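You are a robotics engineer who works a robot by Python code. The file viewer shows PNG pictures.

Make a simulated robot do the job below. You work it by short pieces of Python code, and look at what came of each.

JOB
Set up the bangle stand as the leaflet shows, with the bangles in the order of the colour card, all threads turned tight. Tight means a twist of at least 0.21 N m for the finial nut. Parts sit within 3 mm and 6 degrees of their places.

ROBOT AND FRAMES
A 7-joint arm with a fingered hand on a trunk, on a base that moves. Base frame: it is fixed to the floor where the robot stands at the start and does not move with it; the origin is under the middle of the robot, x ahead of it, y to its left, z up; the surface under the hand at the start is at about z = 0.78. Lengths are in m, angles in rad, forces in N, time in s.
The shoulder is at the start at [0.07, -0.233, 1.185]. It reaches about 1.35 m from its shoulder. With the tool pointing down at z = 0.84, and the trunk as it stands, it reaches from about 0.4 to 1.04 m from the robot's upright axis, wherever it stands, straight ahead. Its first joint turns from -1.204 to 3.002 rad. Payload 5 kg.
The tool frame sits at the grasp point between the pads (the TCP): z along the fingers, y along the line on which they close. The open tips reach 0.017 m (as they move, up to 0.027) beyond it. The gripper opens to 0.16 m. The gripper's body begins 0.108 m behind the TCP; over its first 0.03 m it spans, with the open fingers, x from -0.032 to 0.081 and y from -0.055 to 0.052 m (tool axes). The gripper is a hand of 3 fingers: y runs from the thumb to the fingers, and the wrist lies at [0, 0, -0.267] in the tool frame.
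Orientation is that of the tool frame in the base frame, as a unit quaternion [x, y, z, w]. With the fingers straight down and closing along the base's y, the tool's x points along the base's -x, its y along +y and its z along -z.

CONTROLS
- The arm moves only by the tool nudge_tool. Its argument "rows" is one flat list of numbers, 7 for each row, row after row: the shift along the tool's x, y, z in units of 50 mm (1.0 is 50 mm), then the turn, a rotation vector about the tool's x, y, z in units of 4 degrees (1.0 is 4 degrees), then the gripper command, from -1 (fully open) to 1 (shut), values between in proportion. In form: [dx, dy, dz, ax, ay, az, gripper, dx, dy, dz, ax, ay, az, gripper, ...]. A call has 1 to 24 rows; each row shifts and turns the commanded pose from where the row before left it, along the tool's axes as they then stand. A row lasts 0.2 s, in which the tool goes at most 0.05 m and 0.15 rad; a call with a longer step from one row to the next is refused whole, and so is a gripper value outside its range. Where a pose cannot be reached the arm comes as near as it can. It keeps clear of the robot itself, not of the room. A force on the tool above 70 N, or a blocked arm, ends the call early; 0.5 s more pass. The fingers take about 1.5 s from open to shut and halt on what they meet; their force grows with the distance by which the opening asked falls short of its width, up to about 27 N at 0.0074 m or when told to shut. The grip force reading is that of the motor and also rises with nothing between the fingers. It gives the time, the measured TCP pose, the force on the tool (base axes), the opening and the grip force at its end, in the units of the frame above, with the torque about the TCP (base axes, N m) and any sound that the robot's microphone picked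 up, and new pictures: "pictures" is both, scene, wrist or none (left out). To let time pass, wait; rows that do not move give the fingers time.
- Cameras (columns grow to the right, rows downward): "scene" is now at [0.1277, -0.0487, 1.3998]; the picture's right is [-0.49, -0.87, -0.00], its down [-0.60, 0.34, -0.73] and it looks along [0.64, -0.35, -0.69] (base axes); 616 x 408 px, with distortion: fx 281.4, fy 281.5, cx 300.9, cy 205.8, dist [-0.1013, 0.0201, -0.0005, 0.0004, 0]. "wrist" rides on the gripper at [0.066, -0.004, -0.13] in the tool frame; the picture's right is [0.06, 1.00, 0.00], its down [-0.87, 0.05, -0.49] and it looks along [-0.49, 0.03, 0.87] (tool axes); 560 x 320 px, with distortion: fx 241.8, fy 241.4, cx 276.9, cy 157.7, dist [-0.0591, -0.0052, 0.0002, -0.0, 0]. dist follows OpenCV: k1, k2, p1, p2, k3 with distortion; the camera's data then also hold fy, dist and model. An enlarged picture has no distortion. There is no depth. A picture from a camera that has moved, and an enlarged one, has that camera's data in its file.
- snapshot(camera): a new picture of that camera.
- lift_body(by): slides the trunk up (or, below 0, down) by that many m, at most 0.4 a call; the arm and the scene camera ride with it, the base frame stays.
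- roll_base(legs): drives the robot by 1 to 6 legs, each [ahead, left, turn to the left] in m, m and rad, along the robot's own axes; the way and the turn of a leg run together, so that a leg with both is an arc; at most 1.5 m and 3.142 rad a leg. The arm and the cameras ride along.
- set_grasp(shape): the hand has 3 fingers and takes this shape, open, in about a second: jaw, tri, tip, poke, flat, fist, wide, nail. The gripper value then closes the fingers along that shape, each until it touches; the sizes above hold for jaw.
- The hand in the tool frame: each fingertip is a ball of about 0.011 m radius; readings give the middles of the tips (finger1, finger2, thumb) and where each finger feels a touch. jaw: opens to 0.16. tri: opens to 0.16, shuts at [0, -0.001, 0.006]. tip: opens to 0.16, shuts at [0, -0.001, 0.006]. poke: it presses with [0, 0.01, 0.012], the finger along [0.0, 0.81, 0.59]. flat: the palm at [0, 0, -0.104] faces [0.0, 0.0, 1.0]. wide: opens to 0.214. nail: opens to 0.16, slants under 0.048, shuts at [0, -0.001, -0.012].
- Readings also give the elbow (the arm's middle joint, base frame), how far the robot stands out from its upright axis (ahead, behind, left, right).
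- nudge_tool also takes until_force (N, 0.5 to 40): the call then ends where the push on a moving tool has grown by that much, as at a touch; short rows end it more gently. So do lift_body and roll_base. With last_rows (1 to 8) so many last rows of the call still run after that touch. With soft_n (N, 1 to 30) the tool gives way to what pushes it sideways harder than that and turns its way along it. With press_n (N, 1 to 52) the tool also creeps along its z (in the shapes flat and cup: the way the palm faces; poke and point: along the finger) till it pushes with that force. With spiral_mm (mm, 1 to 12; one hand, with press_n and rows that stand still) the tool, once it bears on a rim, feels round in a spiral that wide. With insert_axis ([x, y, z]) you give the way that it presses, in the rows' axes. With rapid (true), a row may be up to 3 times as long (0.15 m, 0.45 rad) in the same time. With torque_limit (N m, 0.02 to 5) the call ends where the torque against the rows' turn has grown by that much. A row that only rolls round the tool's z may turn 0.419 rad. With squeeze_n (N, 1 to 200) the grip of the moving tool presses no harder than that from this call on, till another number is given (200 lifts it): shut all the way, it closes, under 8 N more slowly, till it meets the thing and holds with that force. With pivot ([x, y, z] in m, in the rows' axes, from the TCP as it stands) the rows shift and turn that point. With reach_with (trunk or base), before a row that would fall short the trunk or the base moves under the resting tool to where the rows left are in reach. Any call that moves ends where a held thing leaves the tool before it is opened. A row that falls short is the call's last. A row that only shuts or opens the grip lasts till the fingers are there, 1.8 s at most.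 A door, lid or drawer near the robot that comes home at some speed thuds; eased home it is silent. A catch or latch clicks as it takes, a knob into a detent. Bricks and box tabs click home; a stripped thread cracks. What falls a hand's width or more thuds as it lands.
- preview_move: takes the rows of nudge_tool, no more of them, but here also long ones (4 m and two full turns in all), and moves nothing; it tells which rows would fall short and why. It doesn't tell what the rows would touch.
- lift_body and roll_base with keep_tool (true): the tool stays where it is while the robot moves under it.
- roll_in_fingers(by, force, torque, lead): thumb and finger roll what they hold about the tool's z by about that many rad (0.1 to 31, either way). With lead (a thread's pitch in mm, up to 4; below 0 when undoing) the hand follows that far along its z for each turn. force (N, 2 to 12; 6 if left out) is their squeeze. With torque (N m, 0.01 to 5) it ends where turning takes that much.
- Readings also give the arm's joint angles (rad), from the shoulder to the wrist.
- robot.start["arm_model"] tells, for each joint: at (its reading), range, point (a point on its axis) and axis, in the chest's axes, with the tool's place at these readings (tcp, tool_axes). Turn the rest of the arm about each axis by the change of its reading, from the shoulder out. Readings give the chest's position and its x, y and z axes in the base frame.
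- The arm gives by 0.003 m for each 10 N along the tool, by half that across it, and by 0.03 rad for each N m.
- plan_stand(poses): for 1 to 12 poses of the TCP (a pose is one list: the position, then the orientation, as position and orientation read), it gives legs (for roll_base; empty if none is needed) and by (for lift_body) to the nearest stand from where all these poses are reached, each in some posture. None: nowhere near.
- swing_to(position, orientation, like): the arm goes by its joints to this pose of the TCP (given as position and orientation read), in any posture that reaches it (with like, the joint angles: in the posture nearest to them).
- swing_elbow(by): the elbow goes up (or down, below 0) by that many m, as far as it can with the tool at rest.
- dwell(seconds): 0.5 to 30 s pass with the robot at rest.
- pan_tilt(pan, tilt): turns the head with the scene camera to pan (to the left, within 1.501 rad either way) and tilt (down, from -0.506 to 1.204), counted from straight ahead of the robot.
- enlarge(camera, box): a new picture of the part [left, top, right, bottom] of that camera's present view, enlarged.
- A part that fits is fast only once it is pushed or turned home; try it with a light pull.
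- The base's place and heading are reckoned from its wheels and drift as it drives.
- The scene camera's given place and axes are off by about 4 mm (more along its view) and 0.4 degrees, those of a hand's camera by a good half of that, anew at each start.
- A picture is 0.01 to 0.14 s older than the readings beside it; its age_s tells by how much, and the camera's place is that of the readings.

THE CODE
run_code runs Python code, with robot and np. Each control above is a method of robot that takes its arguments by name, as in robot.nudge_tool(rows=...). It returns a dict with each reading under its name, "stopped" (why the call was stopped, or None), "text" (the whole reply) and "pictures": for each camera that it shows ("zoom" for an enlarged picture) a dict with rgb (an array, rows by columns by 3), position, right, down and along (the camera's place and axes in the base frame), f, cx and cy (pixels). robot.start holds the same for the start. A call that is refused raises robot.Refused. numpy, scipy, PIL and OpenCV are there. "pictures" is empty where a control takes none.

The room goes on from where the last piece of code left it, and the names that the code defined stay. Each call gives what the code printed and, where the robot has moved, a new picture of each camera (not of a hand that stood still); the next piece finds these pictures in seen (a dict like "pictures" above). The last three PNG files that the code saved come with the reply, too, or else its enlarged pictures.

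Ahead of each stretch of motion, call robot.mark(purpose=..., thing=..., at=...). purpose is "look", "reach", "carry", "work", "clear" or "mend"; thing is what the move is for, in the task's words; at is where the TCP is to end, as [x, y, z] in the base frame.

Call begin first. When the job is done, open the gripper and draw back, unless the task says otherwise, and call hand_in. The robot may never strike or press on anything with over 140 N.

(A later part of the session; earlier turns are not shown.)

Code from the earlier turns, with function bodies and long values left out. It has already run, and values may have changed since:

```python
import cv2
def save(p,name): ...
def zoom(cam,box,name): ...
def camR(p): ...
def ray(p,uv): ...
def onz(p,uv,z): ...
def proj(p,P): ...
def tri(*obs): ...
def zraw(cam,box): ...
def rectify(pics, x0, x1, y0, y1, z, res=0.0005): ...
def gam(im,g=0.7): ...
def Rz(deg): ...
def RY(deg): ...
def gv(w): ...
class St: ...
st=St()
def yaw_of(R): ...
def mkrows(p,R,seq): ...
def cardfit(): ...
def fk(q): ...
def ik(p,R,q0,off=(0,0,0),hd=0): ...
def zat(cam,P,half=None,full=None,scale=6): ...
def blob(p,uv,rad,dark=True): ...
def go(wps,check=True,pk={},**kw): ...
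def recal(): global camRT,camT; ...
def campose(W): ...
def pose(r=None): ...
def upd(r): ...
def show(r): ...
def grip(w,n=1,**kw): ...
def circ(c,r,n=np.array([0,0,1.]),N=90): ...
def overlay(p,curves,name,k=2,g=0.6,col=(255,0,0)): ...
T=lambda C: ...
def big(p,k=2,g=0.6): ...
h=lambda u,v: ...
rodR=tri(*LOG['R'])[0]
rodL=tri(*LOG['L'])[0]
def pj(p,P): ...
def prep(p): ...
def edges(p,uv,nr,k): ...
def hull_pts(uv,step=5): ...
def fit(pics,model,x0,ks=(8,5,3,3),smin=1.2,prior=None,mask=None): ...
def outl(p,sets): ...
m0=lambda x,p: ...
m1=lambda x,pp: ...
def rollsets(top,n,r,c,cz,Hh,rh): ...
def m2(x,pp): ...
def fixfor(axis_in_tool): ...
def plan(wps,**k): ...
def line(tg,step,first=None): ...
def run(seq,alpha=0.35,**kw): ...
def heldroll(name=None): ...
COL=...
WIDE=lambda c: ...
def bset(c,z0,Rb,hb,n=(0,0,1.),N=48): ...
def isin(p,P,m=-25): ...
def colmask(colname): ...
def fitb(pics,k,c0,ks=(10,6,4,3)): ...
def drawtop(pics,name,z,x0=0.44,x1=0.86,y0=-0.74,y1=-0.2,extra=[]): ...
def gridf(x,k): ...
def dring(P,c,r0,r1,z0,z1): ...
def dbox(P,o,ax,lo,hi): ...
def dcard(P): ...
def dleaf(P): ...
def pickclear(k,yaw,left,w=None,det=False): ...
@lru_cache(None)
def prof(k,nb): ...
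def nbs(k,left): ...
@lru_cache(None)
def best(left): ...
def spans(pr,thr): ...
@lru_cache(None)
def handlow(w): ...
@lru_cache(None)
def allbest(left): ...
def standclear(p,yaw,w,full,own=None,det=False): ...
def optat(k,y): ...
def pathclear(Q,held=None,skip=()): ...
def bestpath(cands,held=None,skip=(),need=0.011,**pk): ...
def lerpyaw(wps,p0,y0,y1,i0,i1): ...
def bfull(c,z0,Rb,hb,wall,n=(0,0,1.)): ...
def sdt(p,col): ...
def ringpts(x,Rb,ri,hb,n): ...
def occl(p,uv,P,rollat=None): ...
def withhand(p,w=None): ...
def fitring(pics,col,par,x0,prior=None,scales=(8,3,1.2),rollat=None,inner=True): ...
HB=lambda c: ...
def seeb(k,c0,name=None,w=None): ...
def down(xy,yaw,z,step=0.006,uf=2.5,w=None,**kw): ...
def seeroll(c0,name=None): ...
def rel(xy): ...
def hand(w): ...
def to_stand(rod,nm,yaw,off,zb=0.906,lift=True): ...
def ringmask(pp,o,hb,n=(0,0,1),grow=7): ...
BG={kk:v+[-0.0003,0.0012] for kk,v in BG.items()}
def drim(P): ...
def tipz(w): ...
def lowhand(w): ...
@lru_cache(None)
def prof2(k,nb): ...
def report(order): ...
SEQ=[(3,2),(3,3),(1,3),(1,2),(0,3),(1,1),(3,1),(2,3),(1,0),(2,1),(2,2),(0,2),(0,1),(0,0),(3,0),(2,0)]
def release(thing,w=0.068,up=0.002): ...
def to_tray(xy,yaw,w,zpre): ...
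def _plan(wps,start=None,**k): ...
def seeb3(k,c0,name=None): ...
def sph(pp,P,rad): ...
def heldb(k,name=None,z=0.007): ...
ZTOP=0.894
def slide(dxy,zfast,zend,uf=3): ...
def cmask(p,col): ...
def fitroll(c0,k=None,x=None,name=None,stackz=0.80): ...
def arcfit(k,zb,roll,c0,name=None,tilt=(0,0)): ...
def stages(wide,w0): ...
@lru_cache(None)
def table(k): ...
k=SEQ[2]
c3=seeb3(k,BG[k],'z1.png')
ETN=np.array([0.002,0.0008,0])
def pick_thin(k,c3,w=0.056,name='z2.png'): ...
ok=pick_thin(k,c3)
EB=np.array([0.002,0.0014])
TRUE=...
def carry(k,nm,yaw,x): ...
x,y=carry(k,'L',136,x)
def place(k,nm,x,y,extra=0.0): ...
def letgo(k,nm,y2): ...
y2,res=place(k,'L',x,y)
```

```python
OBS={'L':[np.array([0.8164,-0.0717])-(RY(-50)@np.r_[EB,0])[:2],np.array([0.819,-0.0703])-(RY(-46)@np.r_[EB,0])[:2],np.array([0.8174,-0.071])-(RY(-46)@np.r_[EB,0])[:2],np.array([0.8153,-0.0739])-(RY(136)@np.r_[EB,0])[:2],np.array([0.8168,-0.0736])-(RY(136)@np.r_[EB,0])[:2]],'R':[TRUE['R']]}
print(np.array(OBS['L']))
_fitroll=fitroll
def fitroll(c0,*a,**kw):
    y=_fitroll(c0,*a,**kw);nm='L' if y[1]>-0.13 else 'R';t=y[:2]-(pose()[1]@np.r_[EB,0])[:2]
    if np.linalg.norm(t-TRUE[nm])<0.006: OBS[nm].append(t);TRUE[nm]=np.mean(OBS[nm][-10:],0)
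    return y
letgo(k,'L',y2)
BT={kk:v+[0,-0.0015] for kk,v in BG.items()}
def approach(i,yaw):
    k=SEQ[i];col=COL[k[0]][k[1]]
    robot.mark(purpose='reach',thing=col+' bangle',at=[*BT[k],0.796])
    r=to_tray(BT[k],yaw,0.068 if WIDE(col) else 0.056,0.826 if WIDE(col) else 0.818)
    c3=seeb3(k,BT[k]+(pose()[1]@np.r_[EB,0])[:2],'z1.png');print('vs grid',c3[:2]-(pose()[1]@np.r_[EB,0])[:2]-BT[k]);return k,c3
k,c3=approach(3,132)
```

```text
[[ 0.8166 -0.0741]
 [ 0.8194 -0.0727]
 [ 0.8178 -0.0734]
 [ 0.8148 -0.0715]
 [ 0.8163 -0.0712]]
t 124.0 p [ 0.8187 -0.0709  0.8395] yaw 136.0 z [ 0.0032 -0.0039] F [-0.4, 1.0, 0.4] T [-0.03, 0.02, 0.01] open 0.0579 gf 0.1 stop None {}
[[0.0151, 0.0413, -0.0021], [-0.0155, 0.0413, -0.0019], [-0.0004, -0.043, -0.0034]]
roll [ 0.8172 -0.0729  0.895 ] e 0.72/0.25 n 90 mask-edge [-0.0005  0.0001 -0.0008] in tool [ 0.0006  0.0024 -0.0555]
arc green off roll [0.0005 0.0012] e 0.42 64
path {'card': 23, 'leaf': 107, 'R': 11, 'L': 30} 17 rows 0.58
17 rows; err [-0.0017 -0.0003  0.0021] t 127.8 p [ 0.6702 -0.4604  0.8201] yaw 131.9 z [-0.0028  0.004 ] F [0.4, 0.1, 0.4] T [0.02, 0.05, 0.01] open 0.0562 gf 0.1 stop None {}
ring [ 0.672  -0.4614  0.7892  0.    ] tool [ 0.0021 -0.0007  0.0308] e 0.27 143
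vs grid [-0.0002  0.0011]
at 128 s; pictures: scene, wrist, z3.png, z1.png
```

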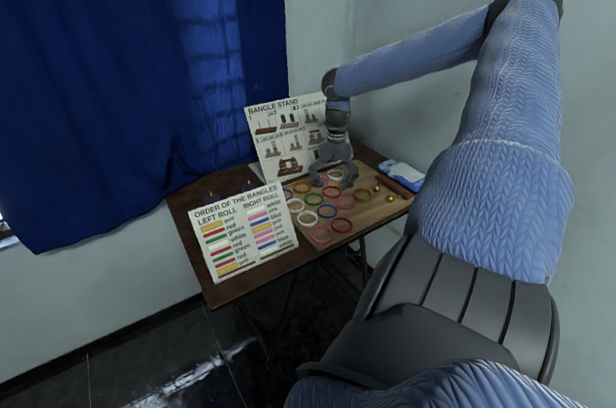

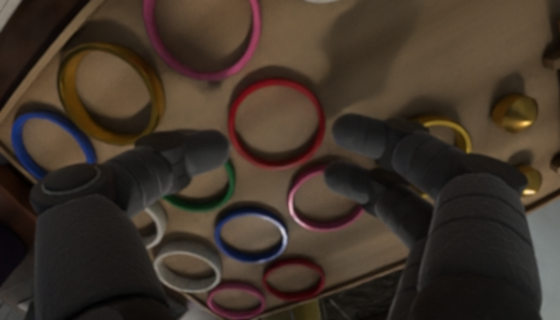

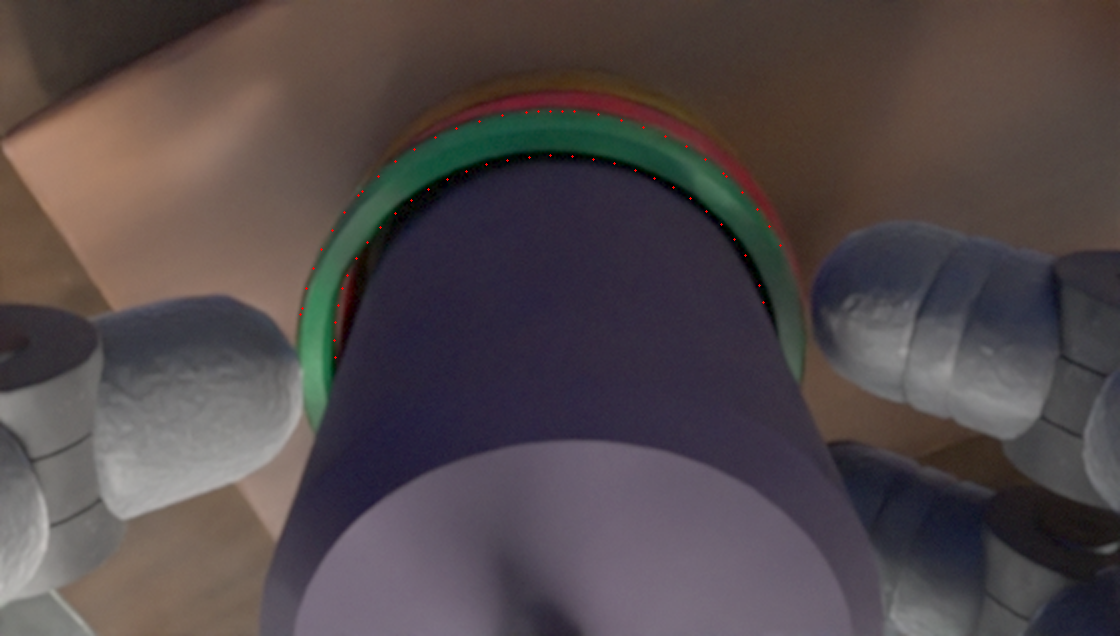

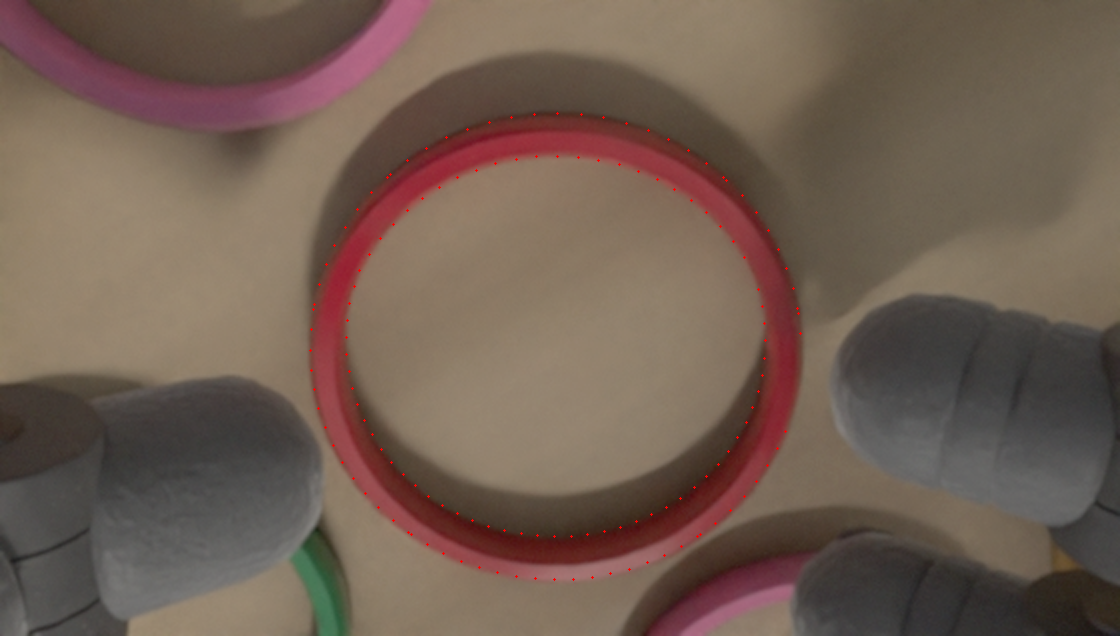

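```python
ETN=np.array([0.0017,0.0008,0])
def place(k,nm,x,y,extra=0.0005):
    col=COL[k[0]][k[1]];p,R=pose();d=R.T@(y-p);F=np.array(st.r['fingertips'])
    if WIDE(col): want=x[:2]
    else:
        yf=F[:2,1].mean();yc=(0.015**2+yf**2-F[2,1]**2)/(2*(yf-F[2,1]));want=0.75*x[:2]+0.25*(np.array([0,yc])+EB)
    d1=(R@np.r_[d[:2]-want,0])[:2];d2=TRUE[nm]+(R@np.r_[EB-want,0])[:2]-st.cp[:2];dxy=0.55*d1+0.45*d2;print('correct',d1,d2)
    ztop=0.5*(y[2]+ZTOP+0.0005)
    D=(0.5*(p[2]+st.cp[2])-ztop)+(0.8945-st.stack[nm])-x[2]+extra
    zend=max(st.cp[2]-D,0.8165)
    r=slide(dxy,zend+0.005,zend,uf=2.5)
    y2=fitroll(y,None,None,None,stackz=st.stack[nm]+0.012);p,R=pose()
    d=R.T@(np.r_[y2[:2],p[2]-x[2]]-p);res=d[:2]-x[:2];print('roll-ring in tool',res,'gap',(p[2]-y2[2])+0.8945-st.stack[nm]-x[2])
    return y2,res
def centre(res):
    if np.linalg.norm(res)>0.0017:
        R=pose()[1];r=run([(st.cp+R@np.r_[res*0.9,0],st.cR,st.w)],alpha=0);show(r)
ok=pick_thin(k,c3,name=None);print(ok)
if ok:
    x=heldb(k,None,z=0.006);x,y=carry(k,'L',132,x)
```

```text
t 130.4 p [ 0.6722 -0.4567  0.7946] yaw 131.9 z [ 0.0022 -0.004 ] F [-0.5, -0.2, 2.2] T [-0.04, 0.04, -0.03] open 0.056 gf 0.1 stop None {'mean force': [-0.48, -0.18, 1.36], 'touch': [[0.0122, 0.032, 0.0019], [-0.012, 0.0328, 0.0022], [-0.0009, -0.0328, 0.0024]]}
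ring [ 0.6728 -0.4605  0.7875  0.    ] tool [0.0031 0.0021 0.0071] e 0.28 118
t 131.6 p [ 0.672  -0.4567  0.7947] yaw 131.9 z [ 0.0037 -0.0026] F [0.3, 0.5, 2.0] T [0.06, 0.0, 0.02] open 0.0557 gf 4.7 stop None {'mean force': [0.04, 0.46, 3.16], 'touch': [[0.0093, 0.0325, 0.0053], [-0.0104, 0.0319, 0.0024], [-0.0006, -0.0331, 0.0031]]}
[[0.015, 0.0373, -0.0068], [-0.0146, 0.037, -0.006], [-0.0008, -0.0371, -0.0073]]
touch below centre [0.0121, 0.0084, 0.0104]
False
at 132 s; pictures: scene, wrist, 387_zoom.png
```

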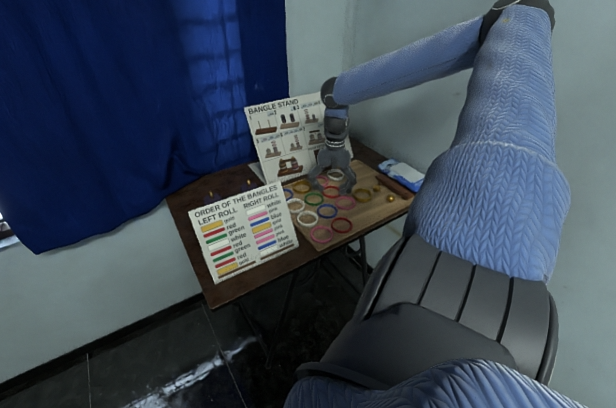

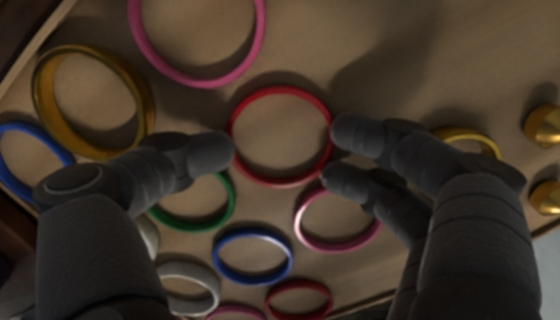

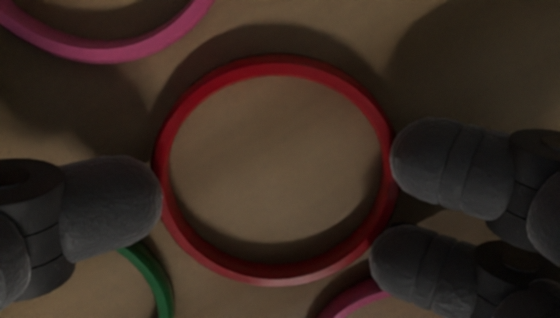

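```python
def below(r): 
    T=r.get('touch') or [None]*3
    return [None if a is None else round(a[2]-b[2],4) for a,b in zip(T,r['fingertips'])]
robot.mark(purpose='carry',thing='red bangle onto the left roll',at=[*TRUE['L'],st.stack['L']+0.008])
q=st.cp.copy();r=run([(q+[0,0,z],st.cR,0) for z in (0.0015,0.005,0.012)]);show(r);print(r['fingertips'],below(r))
if r['grasp_force']>2 and not r['stopped']:
    x=heldb(k,'z1.png',z=0.007);x,y=carry(k,'L',132,x)
```

```text
t 132.7 p [ 0.674  -0.459   0.8055] yaw 131.9 z [ 0.004  -0.0028] F [0.0, 0.8, 0.3] T [0.01, 0.02, 0.0] open 0.0557 gf 4.6 stop None {'touch': [[0.0085, 0.0329, 0.0048], [-0.0104, 0.0314, 0.0047], [-0.0019, -0.033, 0.005]]}
[[0.015, 0.0373, -0.0068], [-0.0146, 0.037, -0.006], [-0.0008, -0.0371, -0.0073]] [0.0116, 0.0107, 0.0123]
held [0.0026 0.0017 0.0073] tilt deg [ 0.2095 -0.0814] glow -0.0002 e 0.32 126
{'card': 19, 'leaf': 192, 'R': 12}
path {'card': 35, 'leaf': 108, 'L': 19, 'R': 23} 16 rows 0.52
17 rows; err [ 0.0008 -0.0013 -0.0006] t 136.6 p [ 0.8178 -0.0735  0.9126] yaw 131.9 z [-0.0021 -0.0018] F [0.6, 0.1, 0.1] T [0.02, 0.01, -0.02] open 0.0557 gf 5.0 stop None {'touch': [[0.0089, 0.0338, 0.0049], [-0.0095, 0.0328, 0.0045], [-0.0013, -0.0333, 0.0055]]}
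held [0.0027 0.0019 0.0069] tilt deg [ 0.6778 -0.0629] glow 0.0002 e 0.82 127
roll [ 0.8167 -0.0741  0.894 ] e 0.94/0.39 n 66 mask-edge [-0.001   0.0008 -0.0016] in tool [-0.0003  0.0011  0.0186]
at 137 s; pictures: scene, wrist, z1.png, z2.png
```

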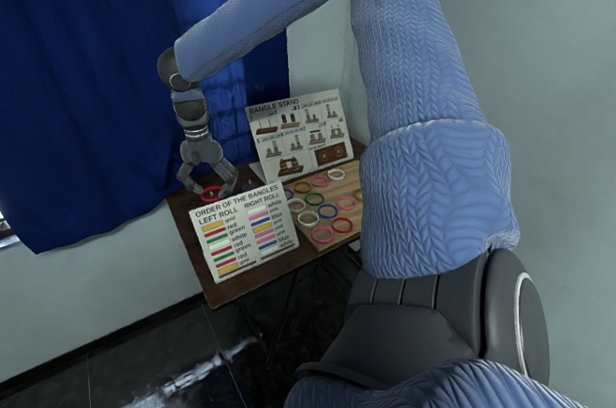

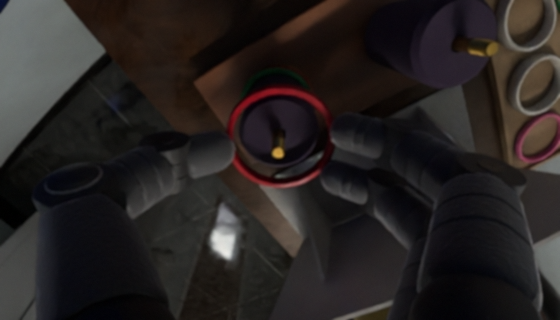

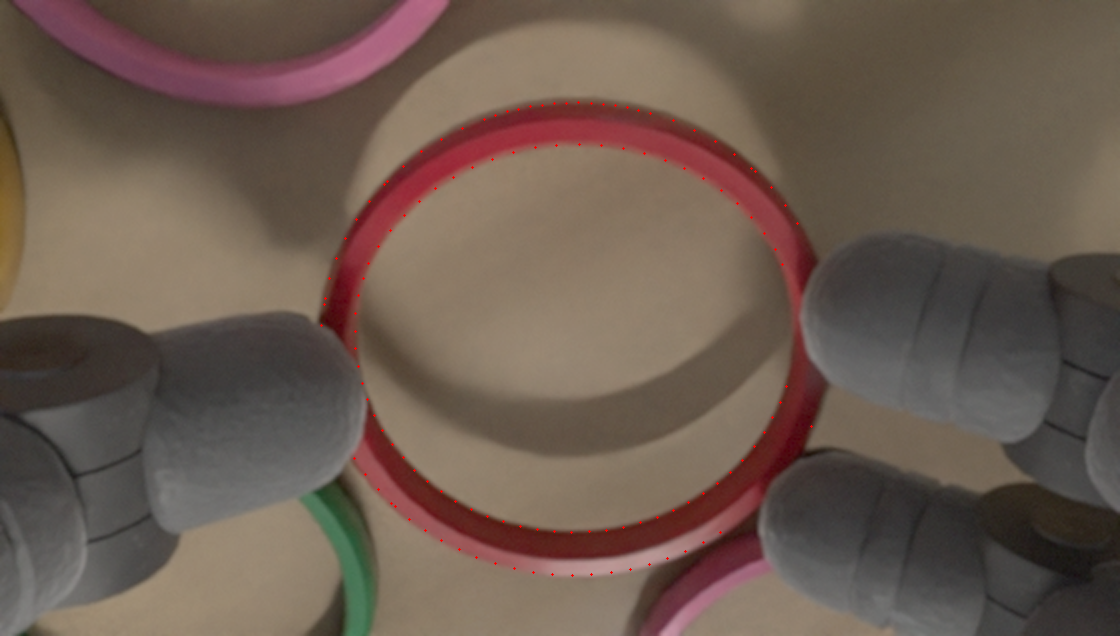

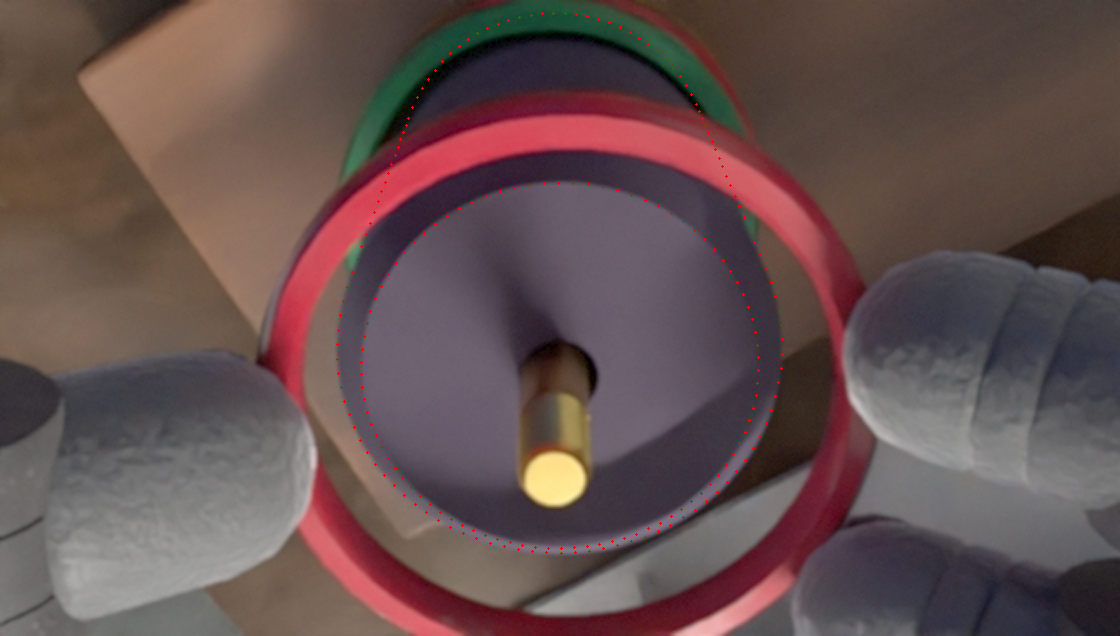

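```python
y2,res=place(k,'L',x,y)
if st.r['grasp_force']>2 and np.linalg.norm(res)<0.004:
    centre(res);letgo(k,'L',y2)
    k,c3=approach(4,132)
```

```text
correct [-0.0011  0.0028] [-0.0002  0.0015]
t 138.0 p [ 0.8157 -0.0701  0.846 ] yaw 131.8 z [-0.0035 -0.0021] F [0.3, 0.5, 0.3] T [0.01, 0.03, -0.01] open 0.0557 gf 5.1 stop None {'touch': [[0.0087, 0.0332, 0.0051], [-0.0091, 0.0322, 0.0046], [-0.0014, -0.0312, 0.0004]]}
t 139.1 p [ 0.8175 -0.0688  0.8429] yaw 131.9 z [-0.0015 -0.0016] F [-0.6, 0.4, 0.6] T [0.02, -0.01, 0.01] open 0.0557 gf 5.2 stop stopped in row 2: the force on the tool changed by as much as was asked; the commanded pose now lies on the row's line, as far along as the tool got {'touch': [[0.0087, 0.0336, 0.0045], [-0.0101, 0.0325, 0.0036], [-0.0022, -0.0336, 0.0036]]}
roll [ 0.8168 -0.0723  0.8956] e 0.70/0.22 n 87 mask-edge [-0.0001 -0.0003 -0.0002] in tool [ 0.0022  0.0029 -0.0527]
roll-ring in tool [-0.0006  0.0009] gap 0.0008547803818853335
t 140.0 p [ 0.8155 -0.0707  0.8464] yaw 131.9 z [-0.0018 -0.0011] F [0.1, -0.3, 1.0] T [-0.02, 0.0, 0.01] open 0.0596 gf 0.2 stop None {}
[[0.0153, 0.0406, -0.0003], [-0.0153, 0.0402, -0.0015], [0.0, -0.0405, -0.0037]]
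roll [ 0.8159 -0.0729  0.8949] e 0.77/0.28 n 84 mask-edge [-0.0004  0.0002 -0.0007] in tool [ 0.0019  0.0013 -0.0485]
arc red off roll [ 0.0001 -0.0006] e 1.30 68
path {'card': 21, 'leaf': 40, 'R': 18, 'L': 32} 18 rows 0.63
18 rows; err [-0.0024 -0.0022 -0.0015] t 144.3 p [ 0.731  -0.5553  0.8245] yaw 132.4 z [0.0022 0.0044] F [0.8, 0.2, 0.0] T [0.03, 0.02, -0.01] open 0.0668 gf 0.1 stop None {}
ring [ 0.733  -0.5554  0.7915 -0.0005] tool [ 0.0015 -0.0013  0.033 ] e 0.97 146
vs grid [-0.0006  0.0002]
at 144 s; pictures: scene, wrist, z3.png, z1.png
```

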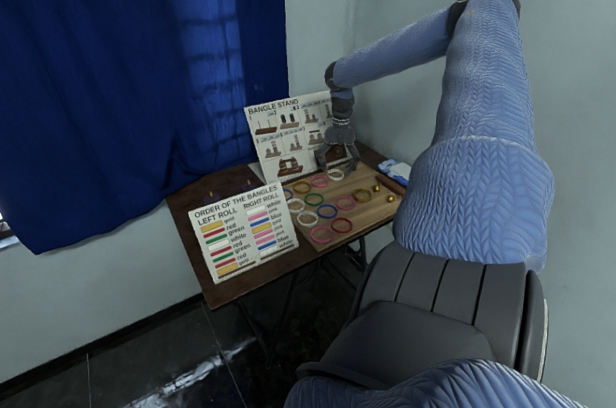

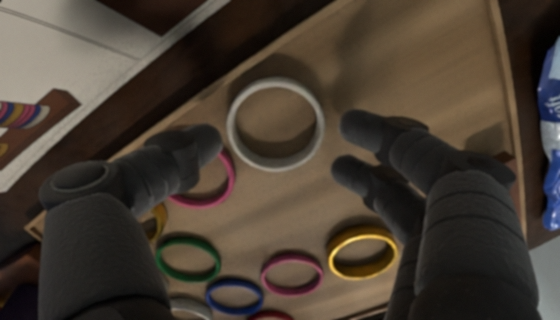

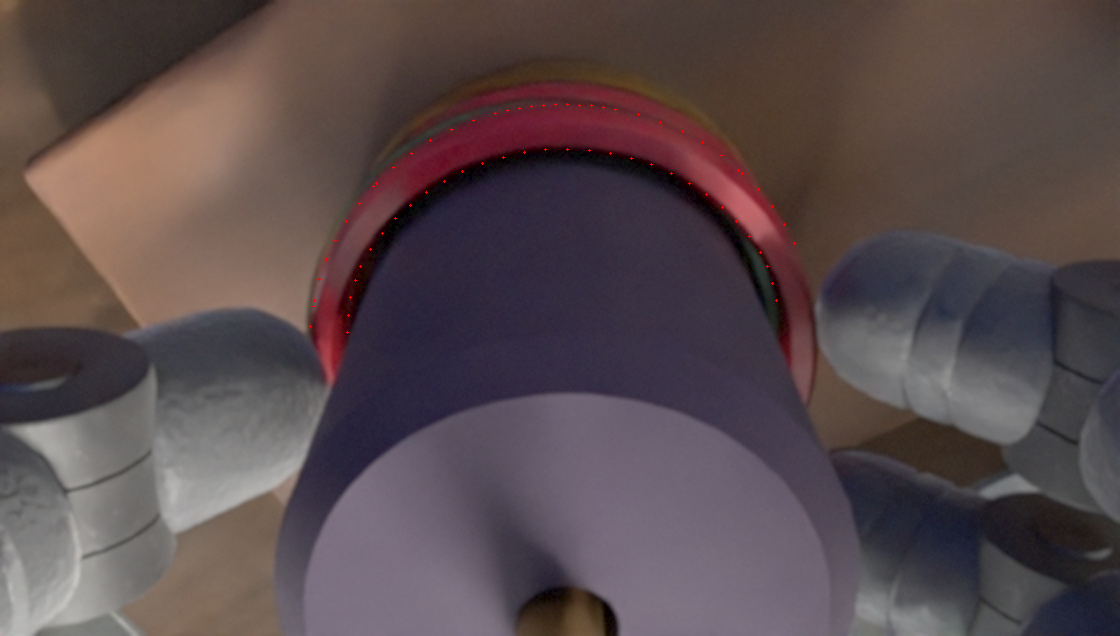

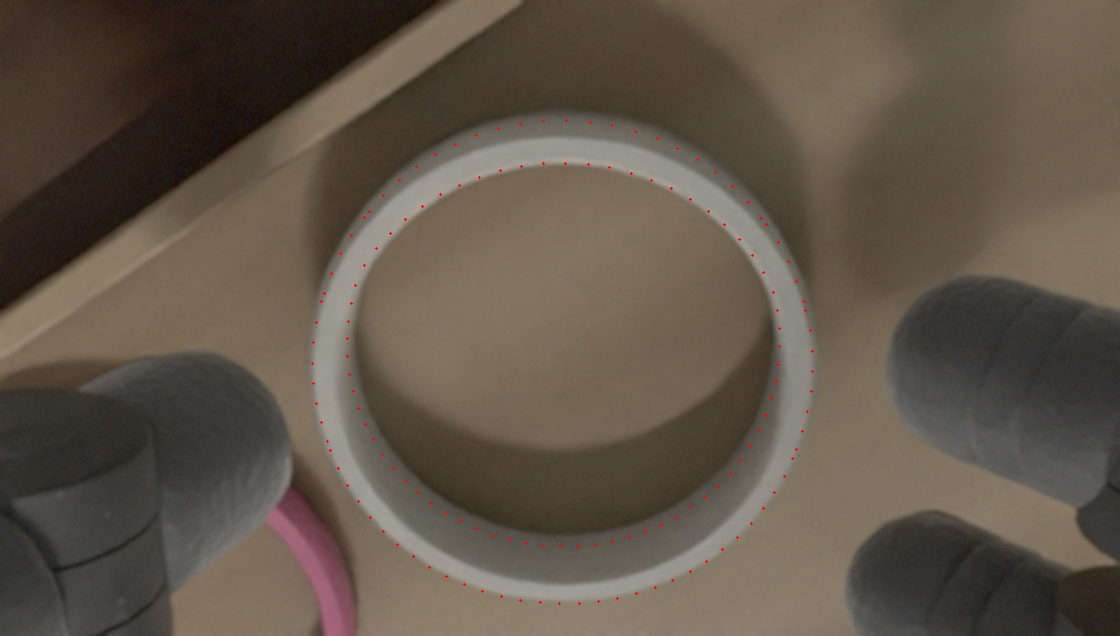

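```python
_cm2=cmask
def cmask(p,col):
    if col!='white': return _cm2(p,col)
    im=cv2.GaussianBlur(np.asarray(p['rgb']).astype(np.float32),(0,0),1.2)+1
    r_,g_,b_=im[...,0],im[...,1],im[...,2]
    m=(g_/r_>0.91)&(b_/r_>0.72)&(b_/r_<1.35)&(g_/r_<1.2)&(im.sum(2)>45)
    m=cv2.morphologyEx(m.astype(np.uint8),cv2.MORPH_OPEN,np.ones((3,3),np.uint8))
    return cv2.morphologyEx(m,cv2.MORPH_CLOSE,np.ones((3,3),np.uint8))>0
c3=seeb3(k,c3,'z1.png')
ETW=np.array([0.0017,0.0010,0])
def pick_wide(k,c3,off=(0,0),name='z2.png'):
    p,R=pose();yaw=round(st.yaw);Rt=RY(yaw);st.yawhint=yaw
    tgt=rel(c3[:2]-(R@(ETW-np.r_[off,0]))[:2]);z0=st.cp[2];hz=(R.T@(c3-p))[2];D=hz-0.0125
    seq=[(np.r_[tgt,z0-d],Rt,w) for d,w in ((0.003,0.068),(D*0.45,0.068),(D*0.78,0.068),(D-0.002,0.0645),(D,0.0645))]
    r=run(seq,alpha=0,squeeze_n=4)
    r=robot.nudge_tool(rows=[0,0,0,0,0,0,gv(0.0645)]*5,press_n=3);upd(r);show(r);print(r['fingertips'])
    c5=seeb3(k,c3,name);p,R=pose();t=R.T@(c5-p)
    if not(t[2]<0.0135 and abs(t[0]-ETW[0])<0.004 and abs(t[1]-ETW[1])<0.003): print('CHECK before closing');return False
    r=robot.nudge_tool(rows=[0,0,0,0,0,0,1]*6,press_n=3,squeeze_n=4);upd(r);show(r);print(r['fingertips'],below(r));st.w=0
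    st.cp,_=pose();st.cR=Rt
    return True
ok=pick_wide(k,c3)
x=heldb(k,'z3.png',z=0.007)
```

```text
ring [ 0.733  -0.5555  0.7904 -0.0002] tool [ 0.0015 -0.0012  0.0341] e 0.63 146
t 146.8 p [ 0.7347 -0.5528  0.8019] yaw 132.5 z [0.004  0.0015] F [0.2, -0.5, 2.1] T [0.02, 0.01, -0.01] open 0.0658 gf 4.0 stop None {'mean force': [0.14, 0.18, 1.7], 'touch': [[0.012, 0.0326, 0.0024], [-0.0137, 0.0334, 0.0021], [-0.0015, -0.0321, 0.0017]]}
[[0.0153, 0.0414, 0.0023], [-0.0149, 0.0416, 0.0016], [0.0004, -0.0421, 0.0003]]
ring [ 0.7331 -0.5554  0.7903 -0.0003] tool [0.0009 0.0029 0.0116] e 0.82 144
t 148.2 p [ 0.7351 -0.5528  0.8017] yaw 132.5 z [0.0034 0.0016] F [-1.8, 0.2, 2.9] T [0.02, 0.0, -0.01] open 0.0658 gf 4.0 stop None {'mean force': [-0.09, 0.15, 2.65], 'touch': [[0.012, 0.0335, 0.0019], [-0.0129, 0.0336, 0.0014], [-0.0021, -0.0325, 0.0007]]}
[[0.0153, 0.0414, 0.0023], [-0.0149, 0.0416, 0.0016], [0.0004, -0.0421, 0.0003]] [-0.0004, -0.0002, 0.0004]
held [0.0014 0.0034 0.0099] tilt deg [-1.2872 -0.9693] glow -0.0004 e 0.80 137
at 148 s; pictures: scene, wrist, z1.png, z2.png, z3.png
```

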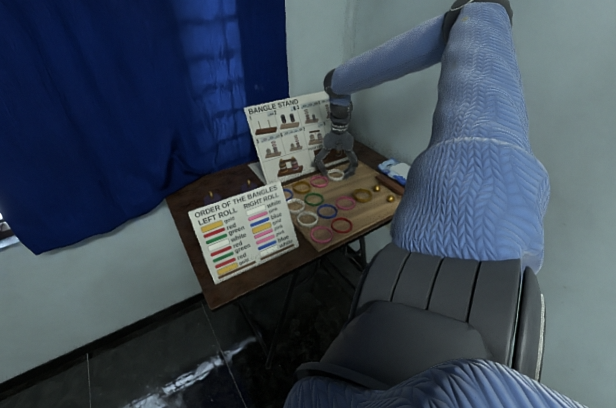

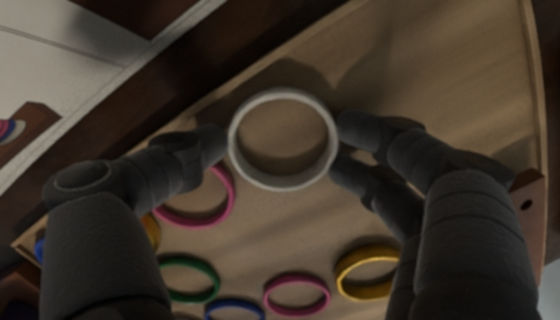

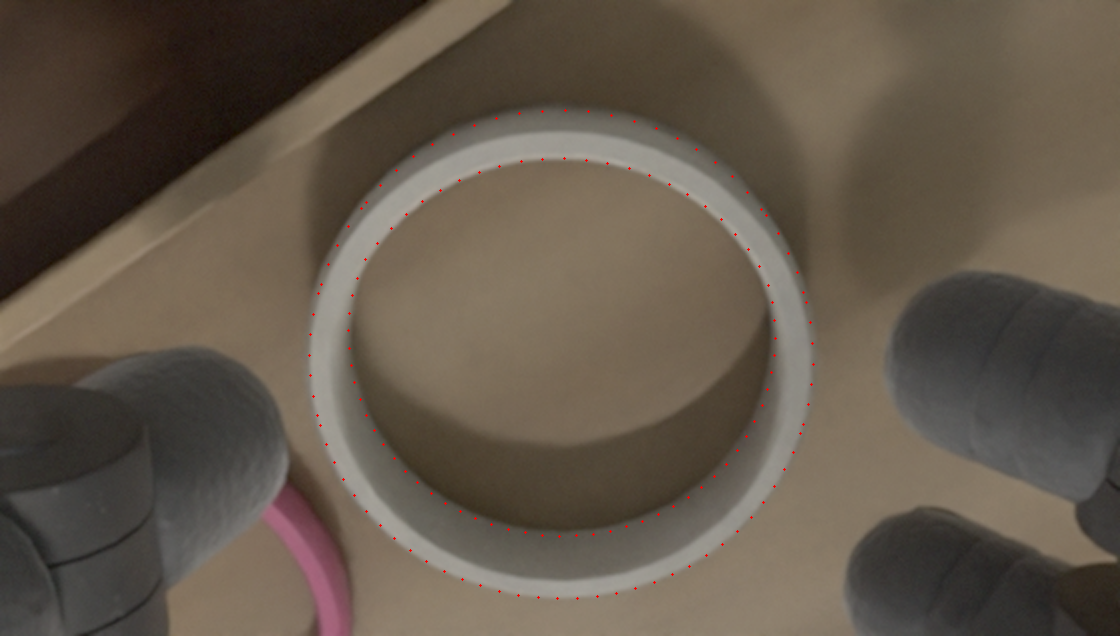

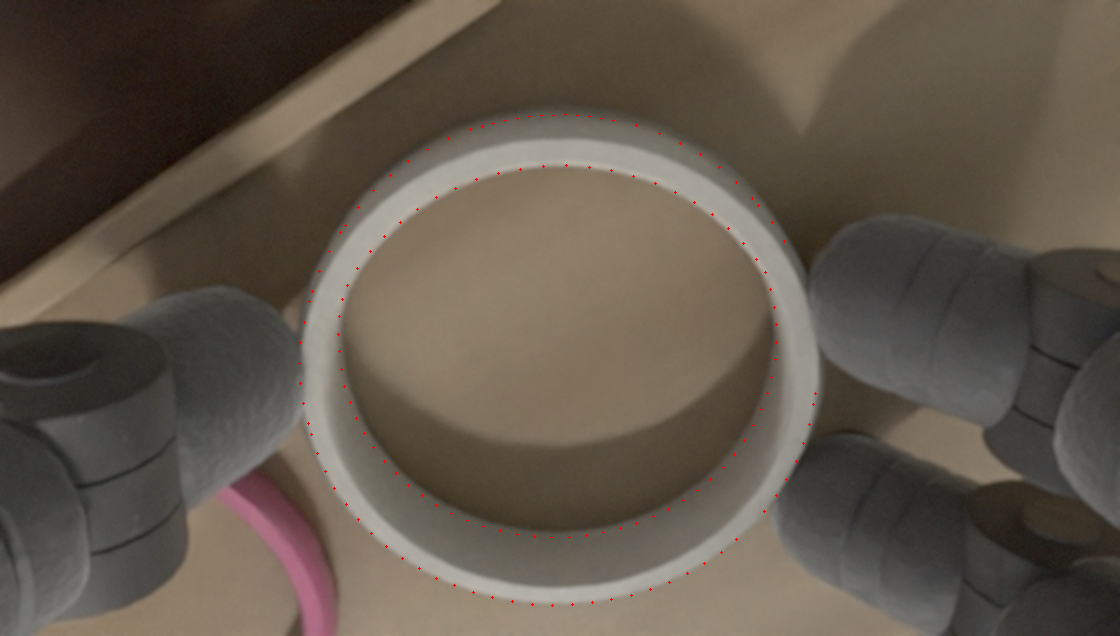

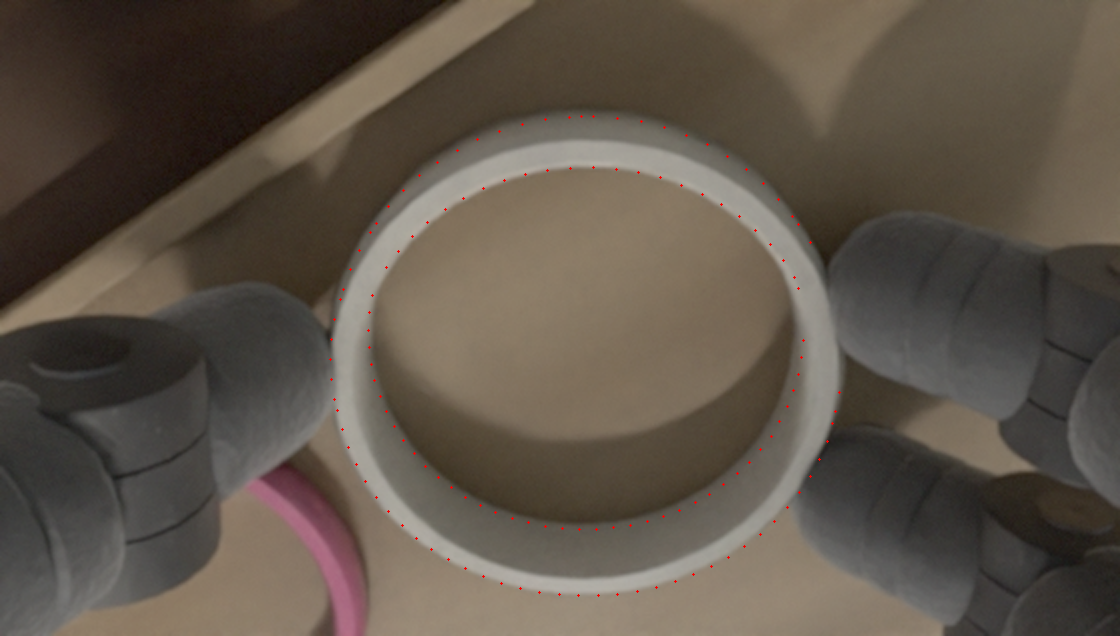

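```python
x[2]=0.0112
x,y=carry(k,'L',132,x)
```

```text
{'card': 20, 'leaf': 193, 'R': 14}
path {'card': 36, 'leaf': 34, 'L': 18, 'R': 23} 17 rows 0.59
18 rows; err [-0.0016 -0.0004 -0.0025] t 152.2 p [ 0.8151 -0.0721  0.9147] yaw 131.9 z [-0.0017  0.0013] F [0.6, -0.3, -0.1] T [0.01, 0.01, -0.02] open 0.0645 gf 4.1 stop None {'touch': [[0.012, 0.0332, 0.0008], [-0.0143, 0.033, 0.0009], [-0.0019, -0.0315, 0.0011]]}
held [0.0014 0.0029 0.0113] tilt deg [-0.8752  0.707 ] glow 0.0002 e 1.12 140
roll [ 0.8149 -0.0729  0.8937] e 0.83/0.33 n 55 mask-edge [-0.0009  0.0007 -0.0021] in tool [0.0005 0.0007 0.021 ]
at 152 s; pictures: scene, wrist, z2.png
```

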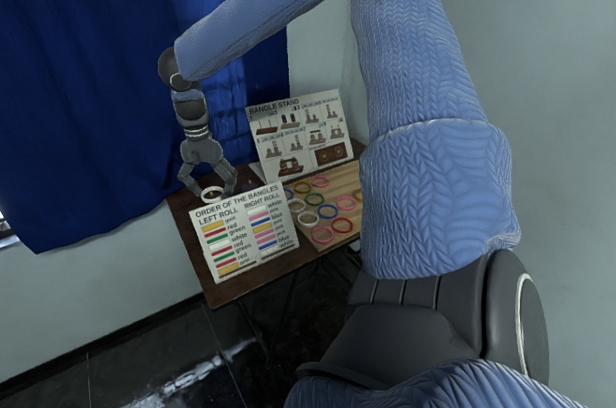

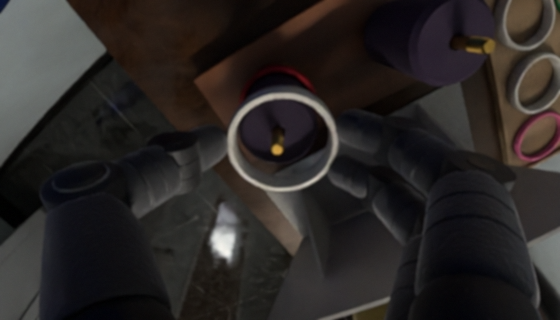

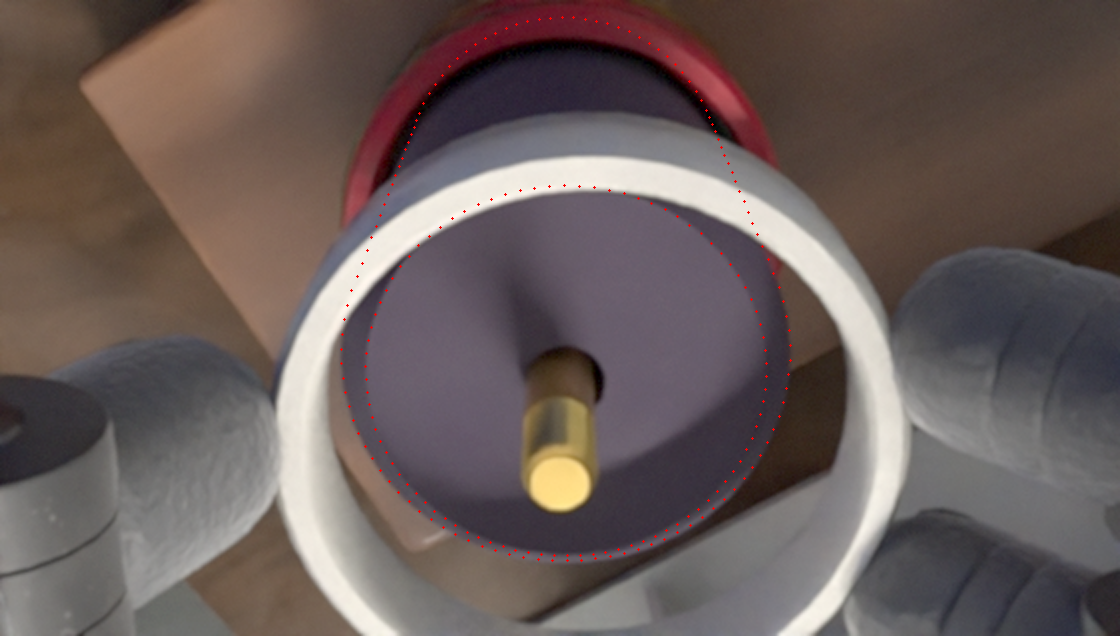

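```python
def letgo(k,nm,y2):
    col=COL[k[0]][k[1]]
    r=release(col+' bangle',w=max(0.068,st.r['opening']+0.006) if WIDE(col) else 0.062,up=0.004 if WIDE(col) else 0.005)
    y3=fitroll(y2,None,None,None,stackz=st.stack[nm]+0.012)
    a=arcfit(k,st.stack[nm]+(y3[2]-0.8945),y3,y3,'z3.png')
    st.stack[nm]+=HB(col);st.left.discard(k)
y2,res=place(k,'L',x,y,extra=0.0)
if st.r['grasp_force']>2 and np.linalg.norm(res)<0.004:
    centre(res);letgo(k,'L',y2)
    k,c3=approach(5,131)
```

```text
correct [0.001  0.0021] [0.0019 0.0008]
t 153.7 p [ 0.8167 -0.0705  0.8558] yaw 132.0 z [-0.0031  0.0018] F [-1.3, -0.2, -0.6] T [-0.01, 0.02, -0.01] open 0.0645 gf 4.0 stop None {'touch': [[0.0115, 0.0324, 0.001], [-0.0132, 0.0331, 0.0007], [-0.0019, -0.0322, 0.0009]]}
t 154.8 p [ 0.8162 -0.0702  0.854 ] yaw 131.9 z [-0.0007  0.0015] F [-0.7, 0.4, 1.1] T [0.01, -0.01, 0.0] open 0.0639 gf 4.0 stop stopped in row 2: the force on the tool changed by as much as was asked; the commanded pose now lies on the row's line, as far along as the tool got {'touch': [[0.0119, 0.0325, 0.0005], [-0.0137, 0.0333, 0.0013], [-0.002, -0.0316, 0.0]]}
roll [ 0.816  -0.073   0.8946] e 0.74/0.25 n 78 mask-edge [-0.0004  0.0002 -0.0006] in tool [ 0.0019  0.0021 -0.0406]
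roll-ring in tool [ 0.0006 -0.0008] gap 0.0010533060615625194
t 155.9 p [ 0.8154 -0.0699  0.857 ] yaw 131.9 z [-0.0002  0.0004] F [0.2, 0.2, -0.2] T [-0.03, -0.01, -0.03] open 0.0701 gf 0.0 stop None {}
[[0.0147, 0.0439, 0.0051], [-0.0153, 0.0455, 0.0058], [-0.0001, -0.0448, 0.0029]]
roll [ 0.8151 -0.0733  0.8939] e 0.86/0.30 n 76 mask-edge [-0.0004  0.0001 -0.0005] in tool [ 0.0024  0.0025 -0.037 ]
arc white off roll [-0.0012  0.0013] e 0.88 66
path {'card': 21, 'leaf': 107, 'R': 18, 'L': 31} 15 rows 0.49
15 rows; err [-0.003   0.0007  0.0014] t 159.5 p [ 0.6847 -0.3822  0.8194] yaw 131.4 z [-0.0008 -0.0014] F [-0.1, 0.1, -0.2] T [-0.01, 0.02, 0.03] open 0.0564 gf 0.1 stop None {}
ring [ 0.6892 -0.3856  0.7882 -0.0002] tool [ 0.0055 -0.0011  0.0313] e 0.52 146
vs grid [ 0.0012 -0.0004]
at 160 s; pictures: scene, wrist, z3.png, z1.png
```

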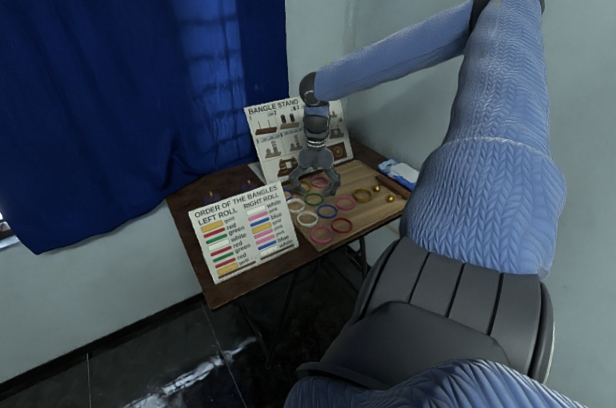

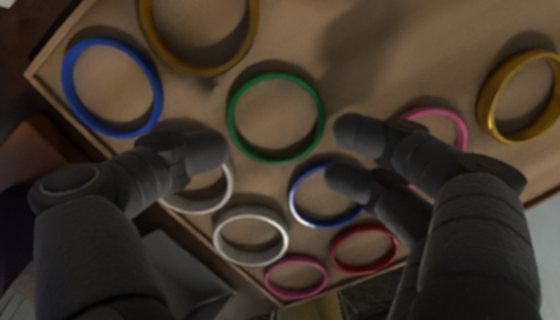

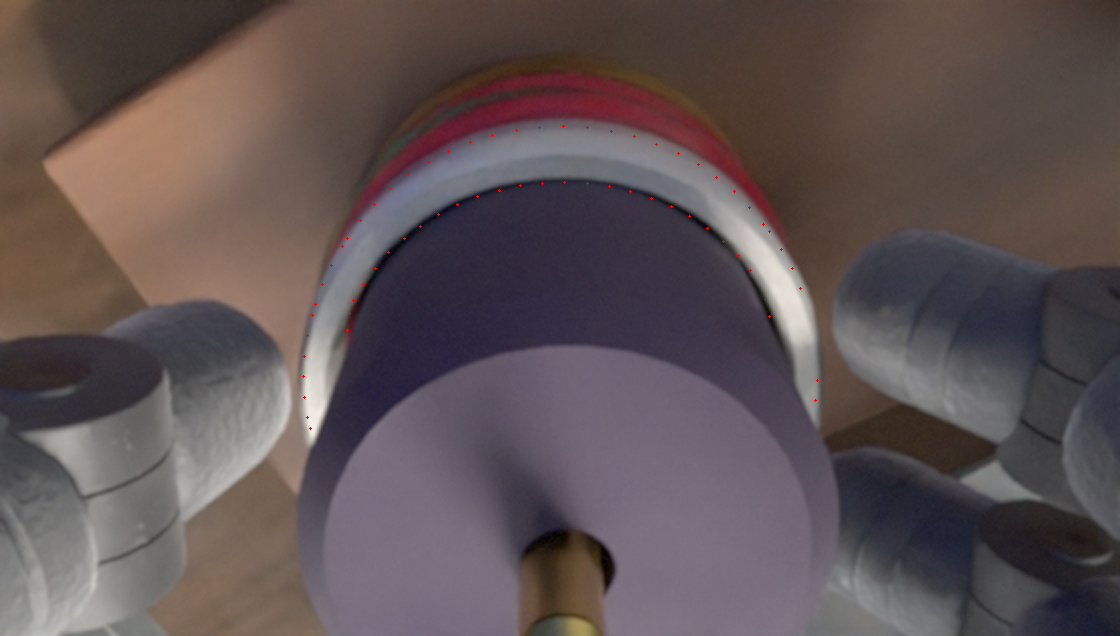

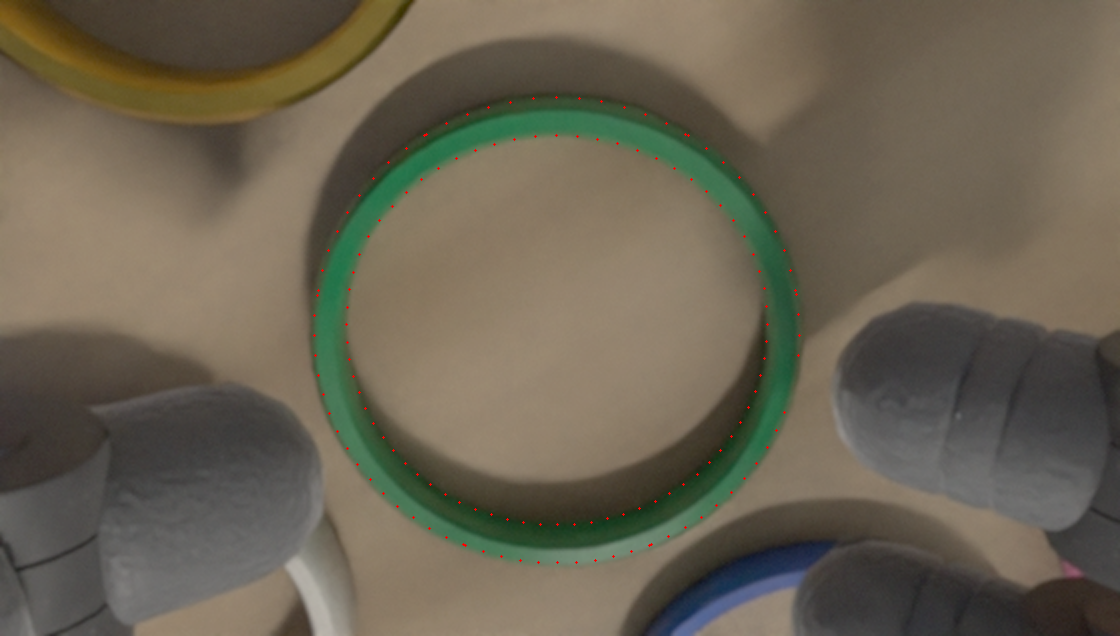

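```python
def rel(xy): return np.array(xy)+0.35*(st.cp-pose()[0])[:2]
def pick_thin(k,c3,w=0.056,name=None,off=(0,0)):
    p,R=pose();yaw=round(st.yaw);Rt=RY(yaw);st.yawhint=yaw
    tgt=rel(c3[:2]-(R@(ETN-np.r_[off,0]))[:2]);z0=st.cp[2];hz=(R.T@(c3-p))[2];D=hz-0.0078
    r=run([(np.r_[tgt,z0-d],Rt,w) for d in (0.003,0.003+(D-0.003)*0.45,0.003+(D-0.003)*0.85,D)],alpha=0)
    r=robot.nudge_tool(rows=[0,0,0,0,0,0,gv(w)]*4,press_n=2.5);upd(r);show(r)
    c5=seeb3(k,c3,name);p,R=pose();t=R.T@(c5-p)
    if not(t[2]<0.0088 and abs(t[0]-ETN[0])<0.003 and abs(t[1]-ETN[1])<0.0025): print('CHECK before closing',r['fingertips']);return False
    r=robot.nudge_tool(rows=[0,0,0,0,0,0,1]*3,press_n=2.5,squeeze_n=5);upd(r);show(r);st.w=0
    st.cp,_=pose();st.cR=Rt;F=np.array(r['fingertips']);gap=F[:2,1].mean()-F[2,1]
    dzs=below(r);print('touch below centre',dzs,'gap',gap)
    return all(d is not None and d>0.008 for d in dzs) and np.mean(dzs)>0.0098 and 0.072<gap<0.0765
ok=pick_thin(k,c3);print(ok)
if ok:
    x=heldb(k,'z1.png',z=0.0065);x,y=carry(k,'L',132,x)
```

```text
t 161.6 p [ 0.691  -0.3842  0.7943] yaw 131.0 z [ 0.0047 -0.0054] F [0.2, 0.4, 2.9] T [-0.05, 0.04, 0.03] open 0.0564 gf 0.1 stop None {'mean force': [-0.02, 0.25, 1.36], 'touch': [None, [-0.0141, 0.0326, 0.0007], [-0.0011, -0.032, 0.001]]}
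ring [ 0.6893 -0.3849  0.7878 -0.0002] tool [-0.0007  0.0017  0.0064] e 0.42 119
t 162.7 p [ 0.6908 -0.3835  0.7948] yaw 130.9 z [ 0.0072 -0.0051] F [0.6, 0.9, 2.7] T [0.04, -0.03, 0.01] open 0.0548 gf 5.3 stop None {'mean force': [0.17, 0.08, 1.88], 'touch': [[0.0095, 0.0307, 0.0031], [-0.0135, 0.0321, 0.0001], [-0.0013, -0.0331, 0.0018]]}
touch below centre [0.0107, 0.0062, 0.0093] gap 0.07654999999999999
False
at 163 s; pictures: scene, wrist, 448_zoom.png
```

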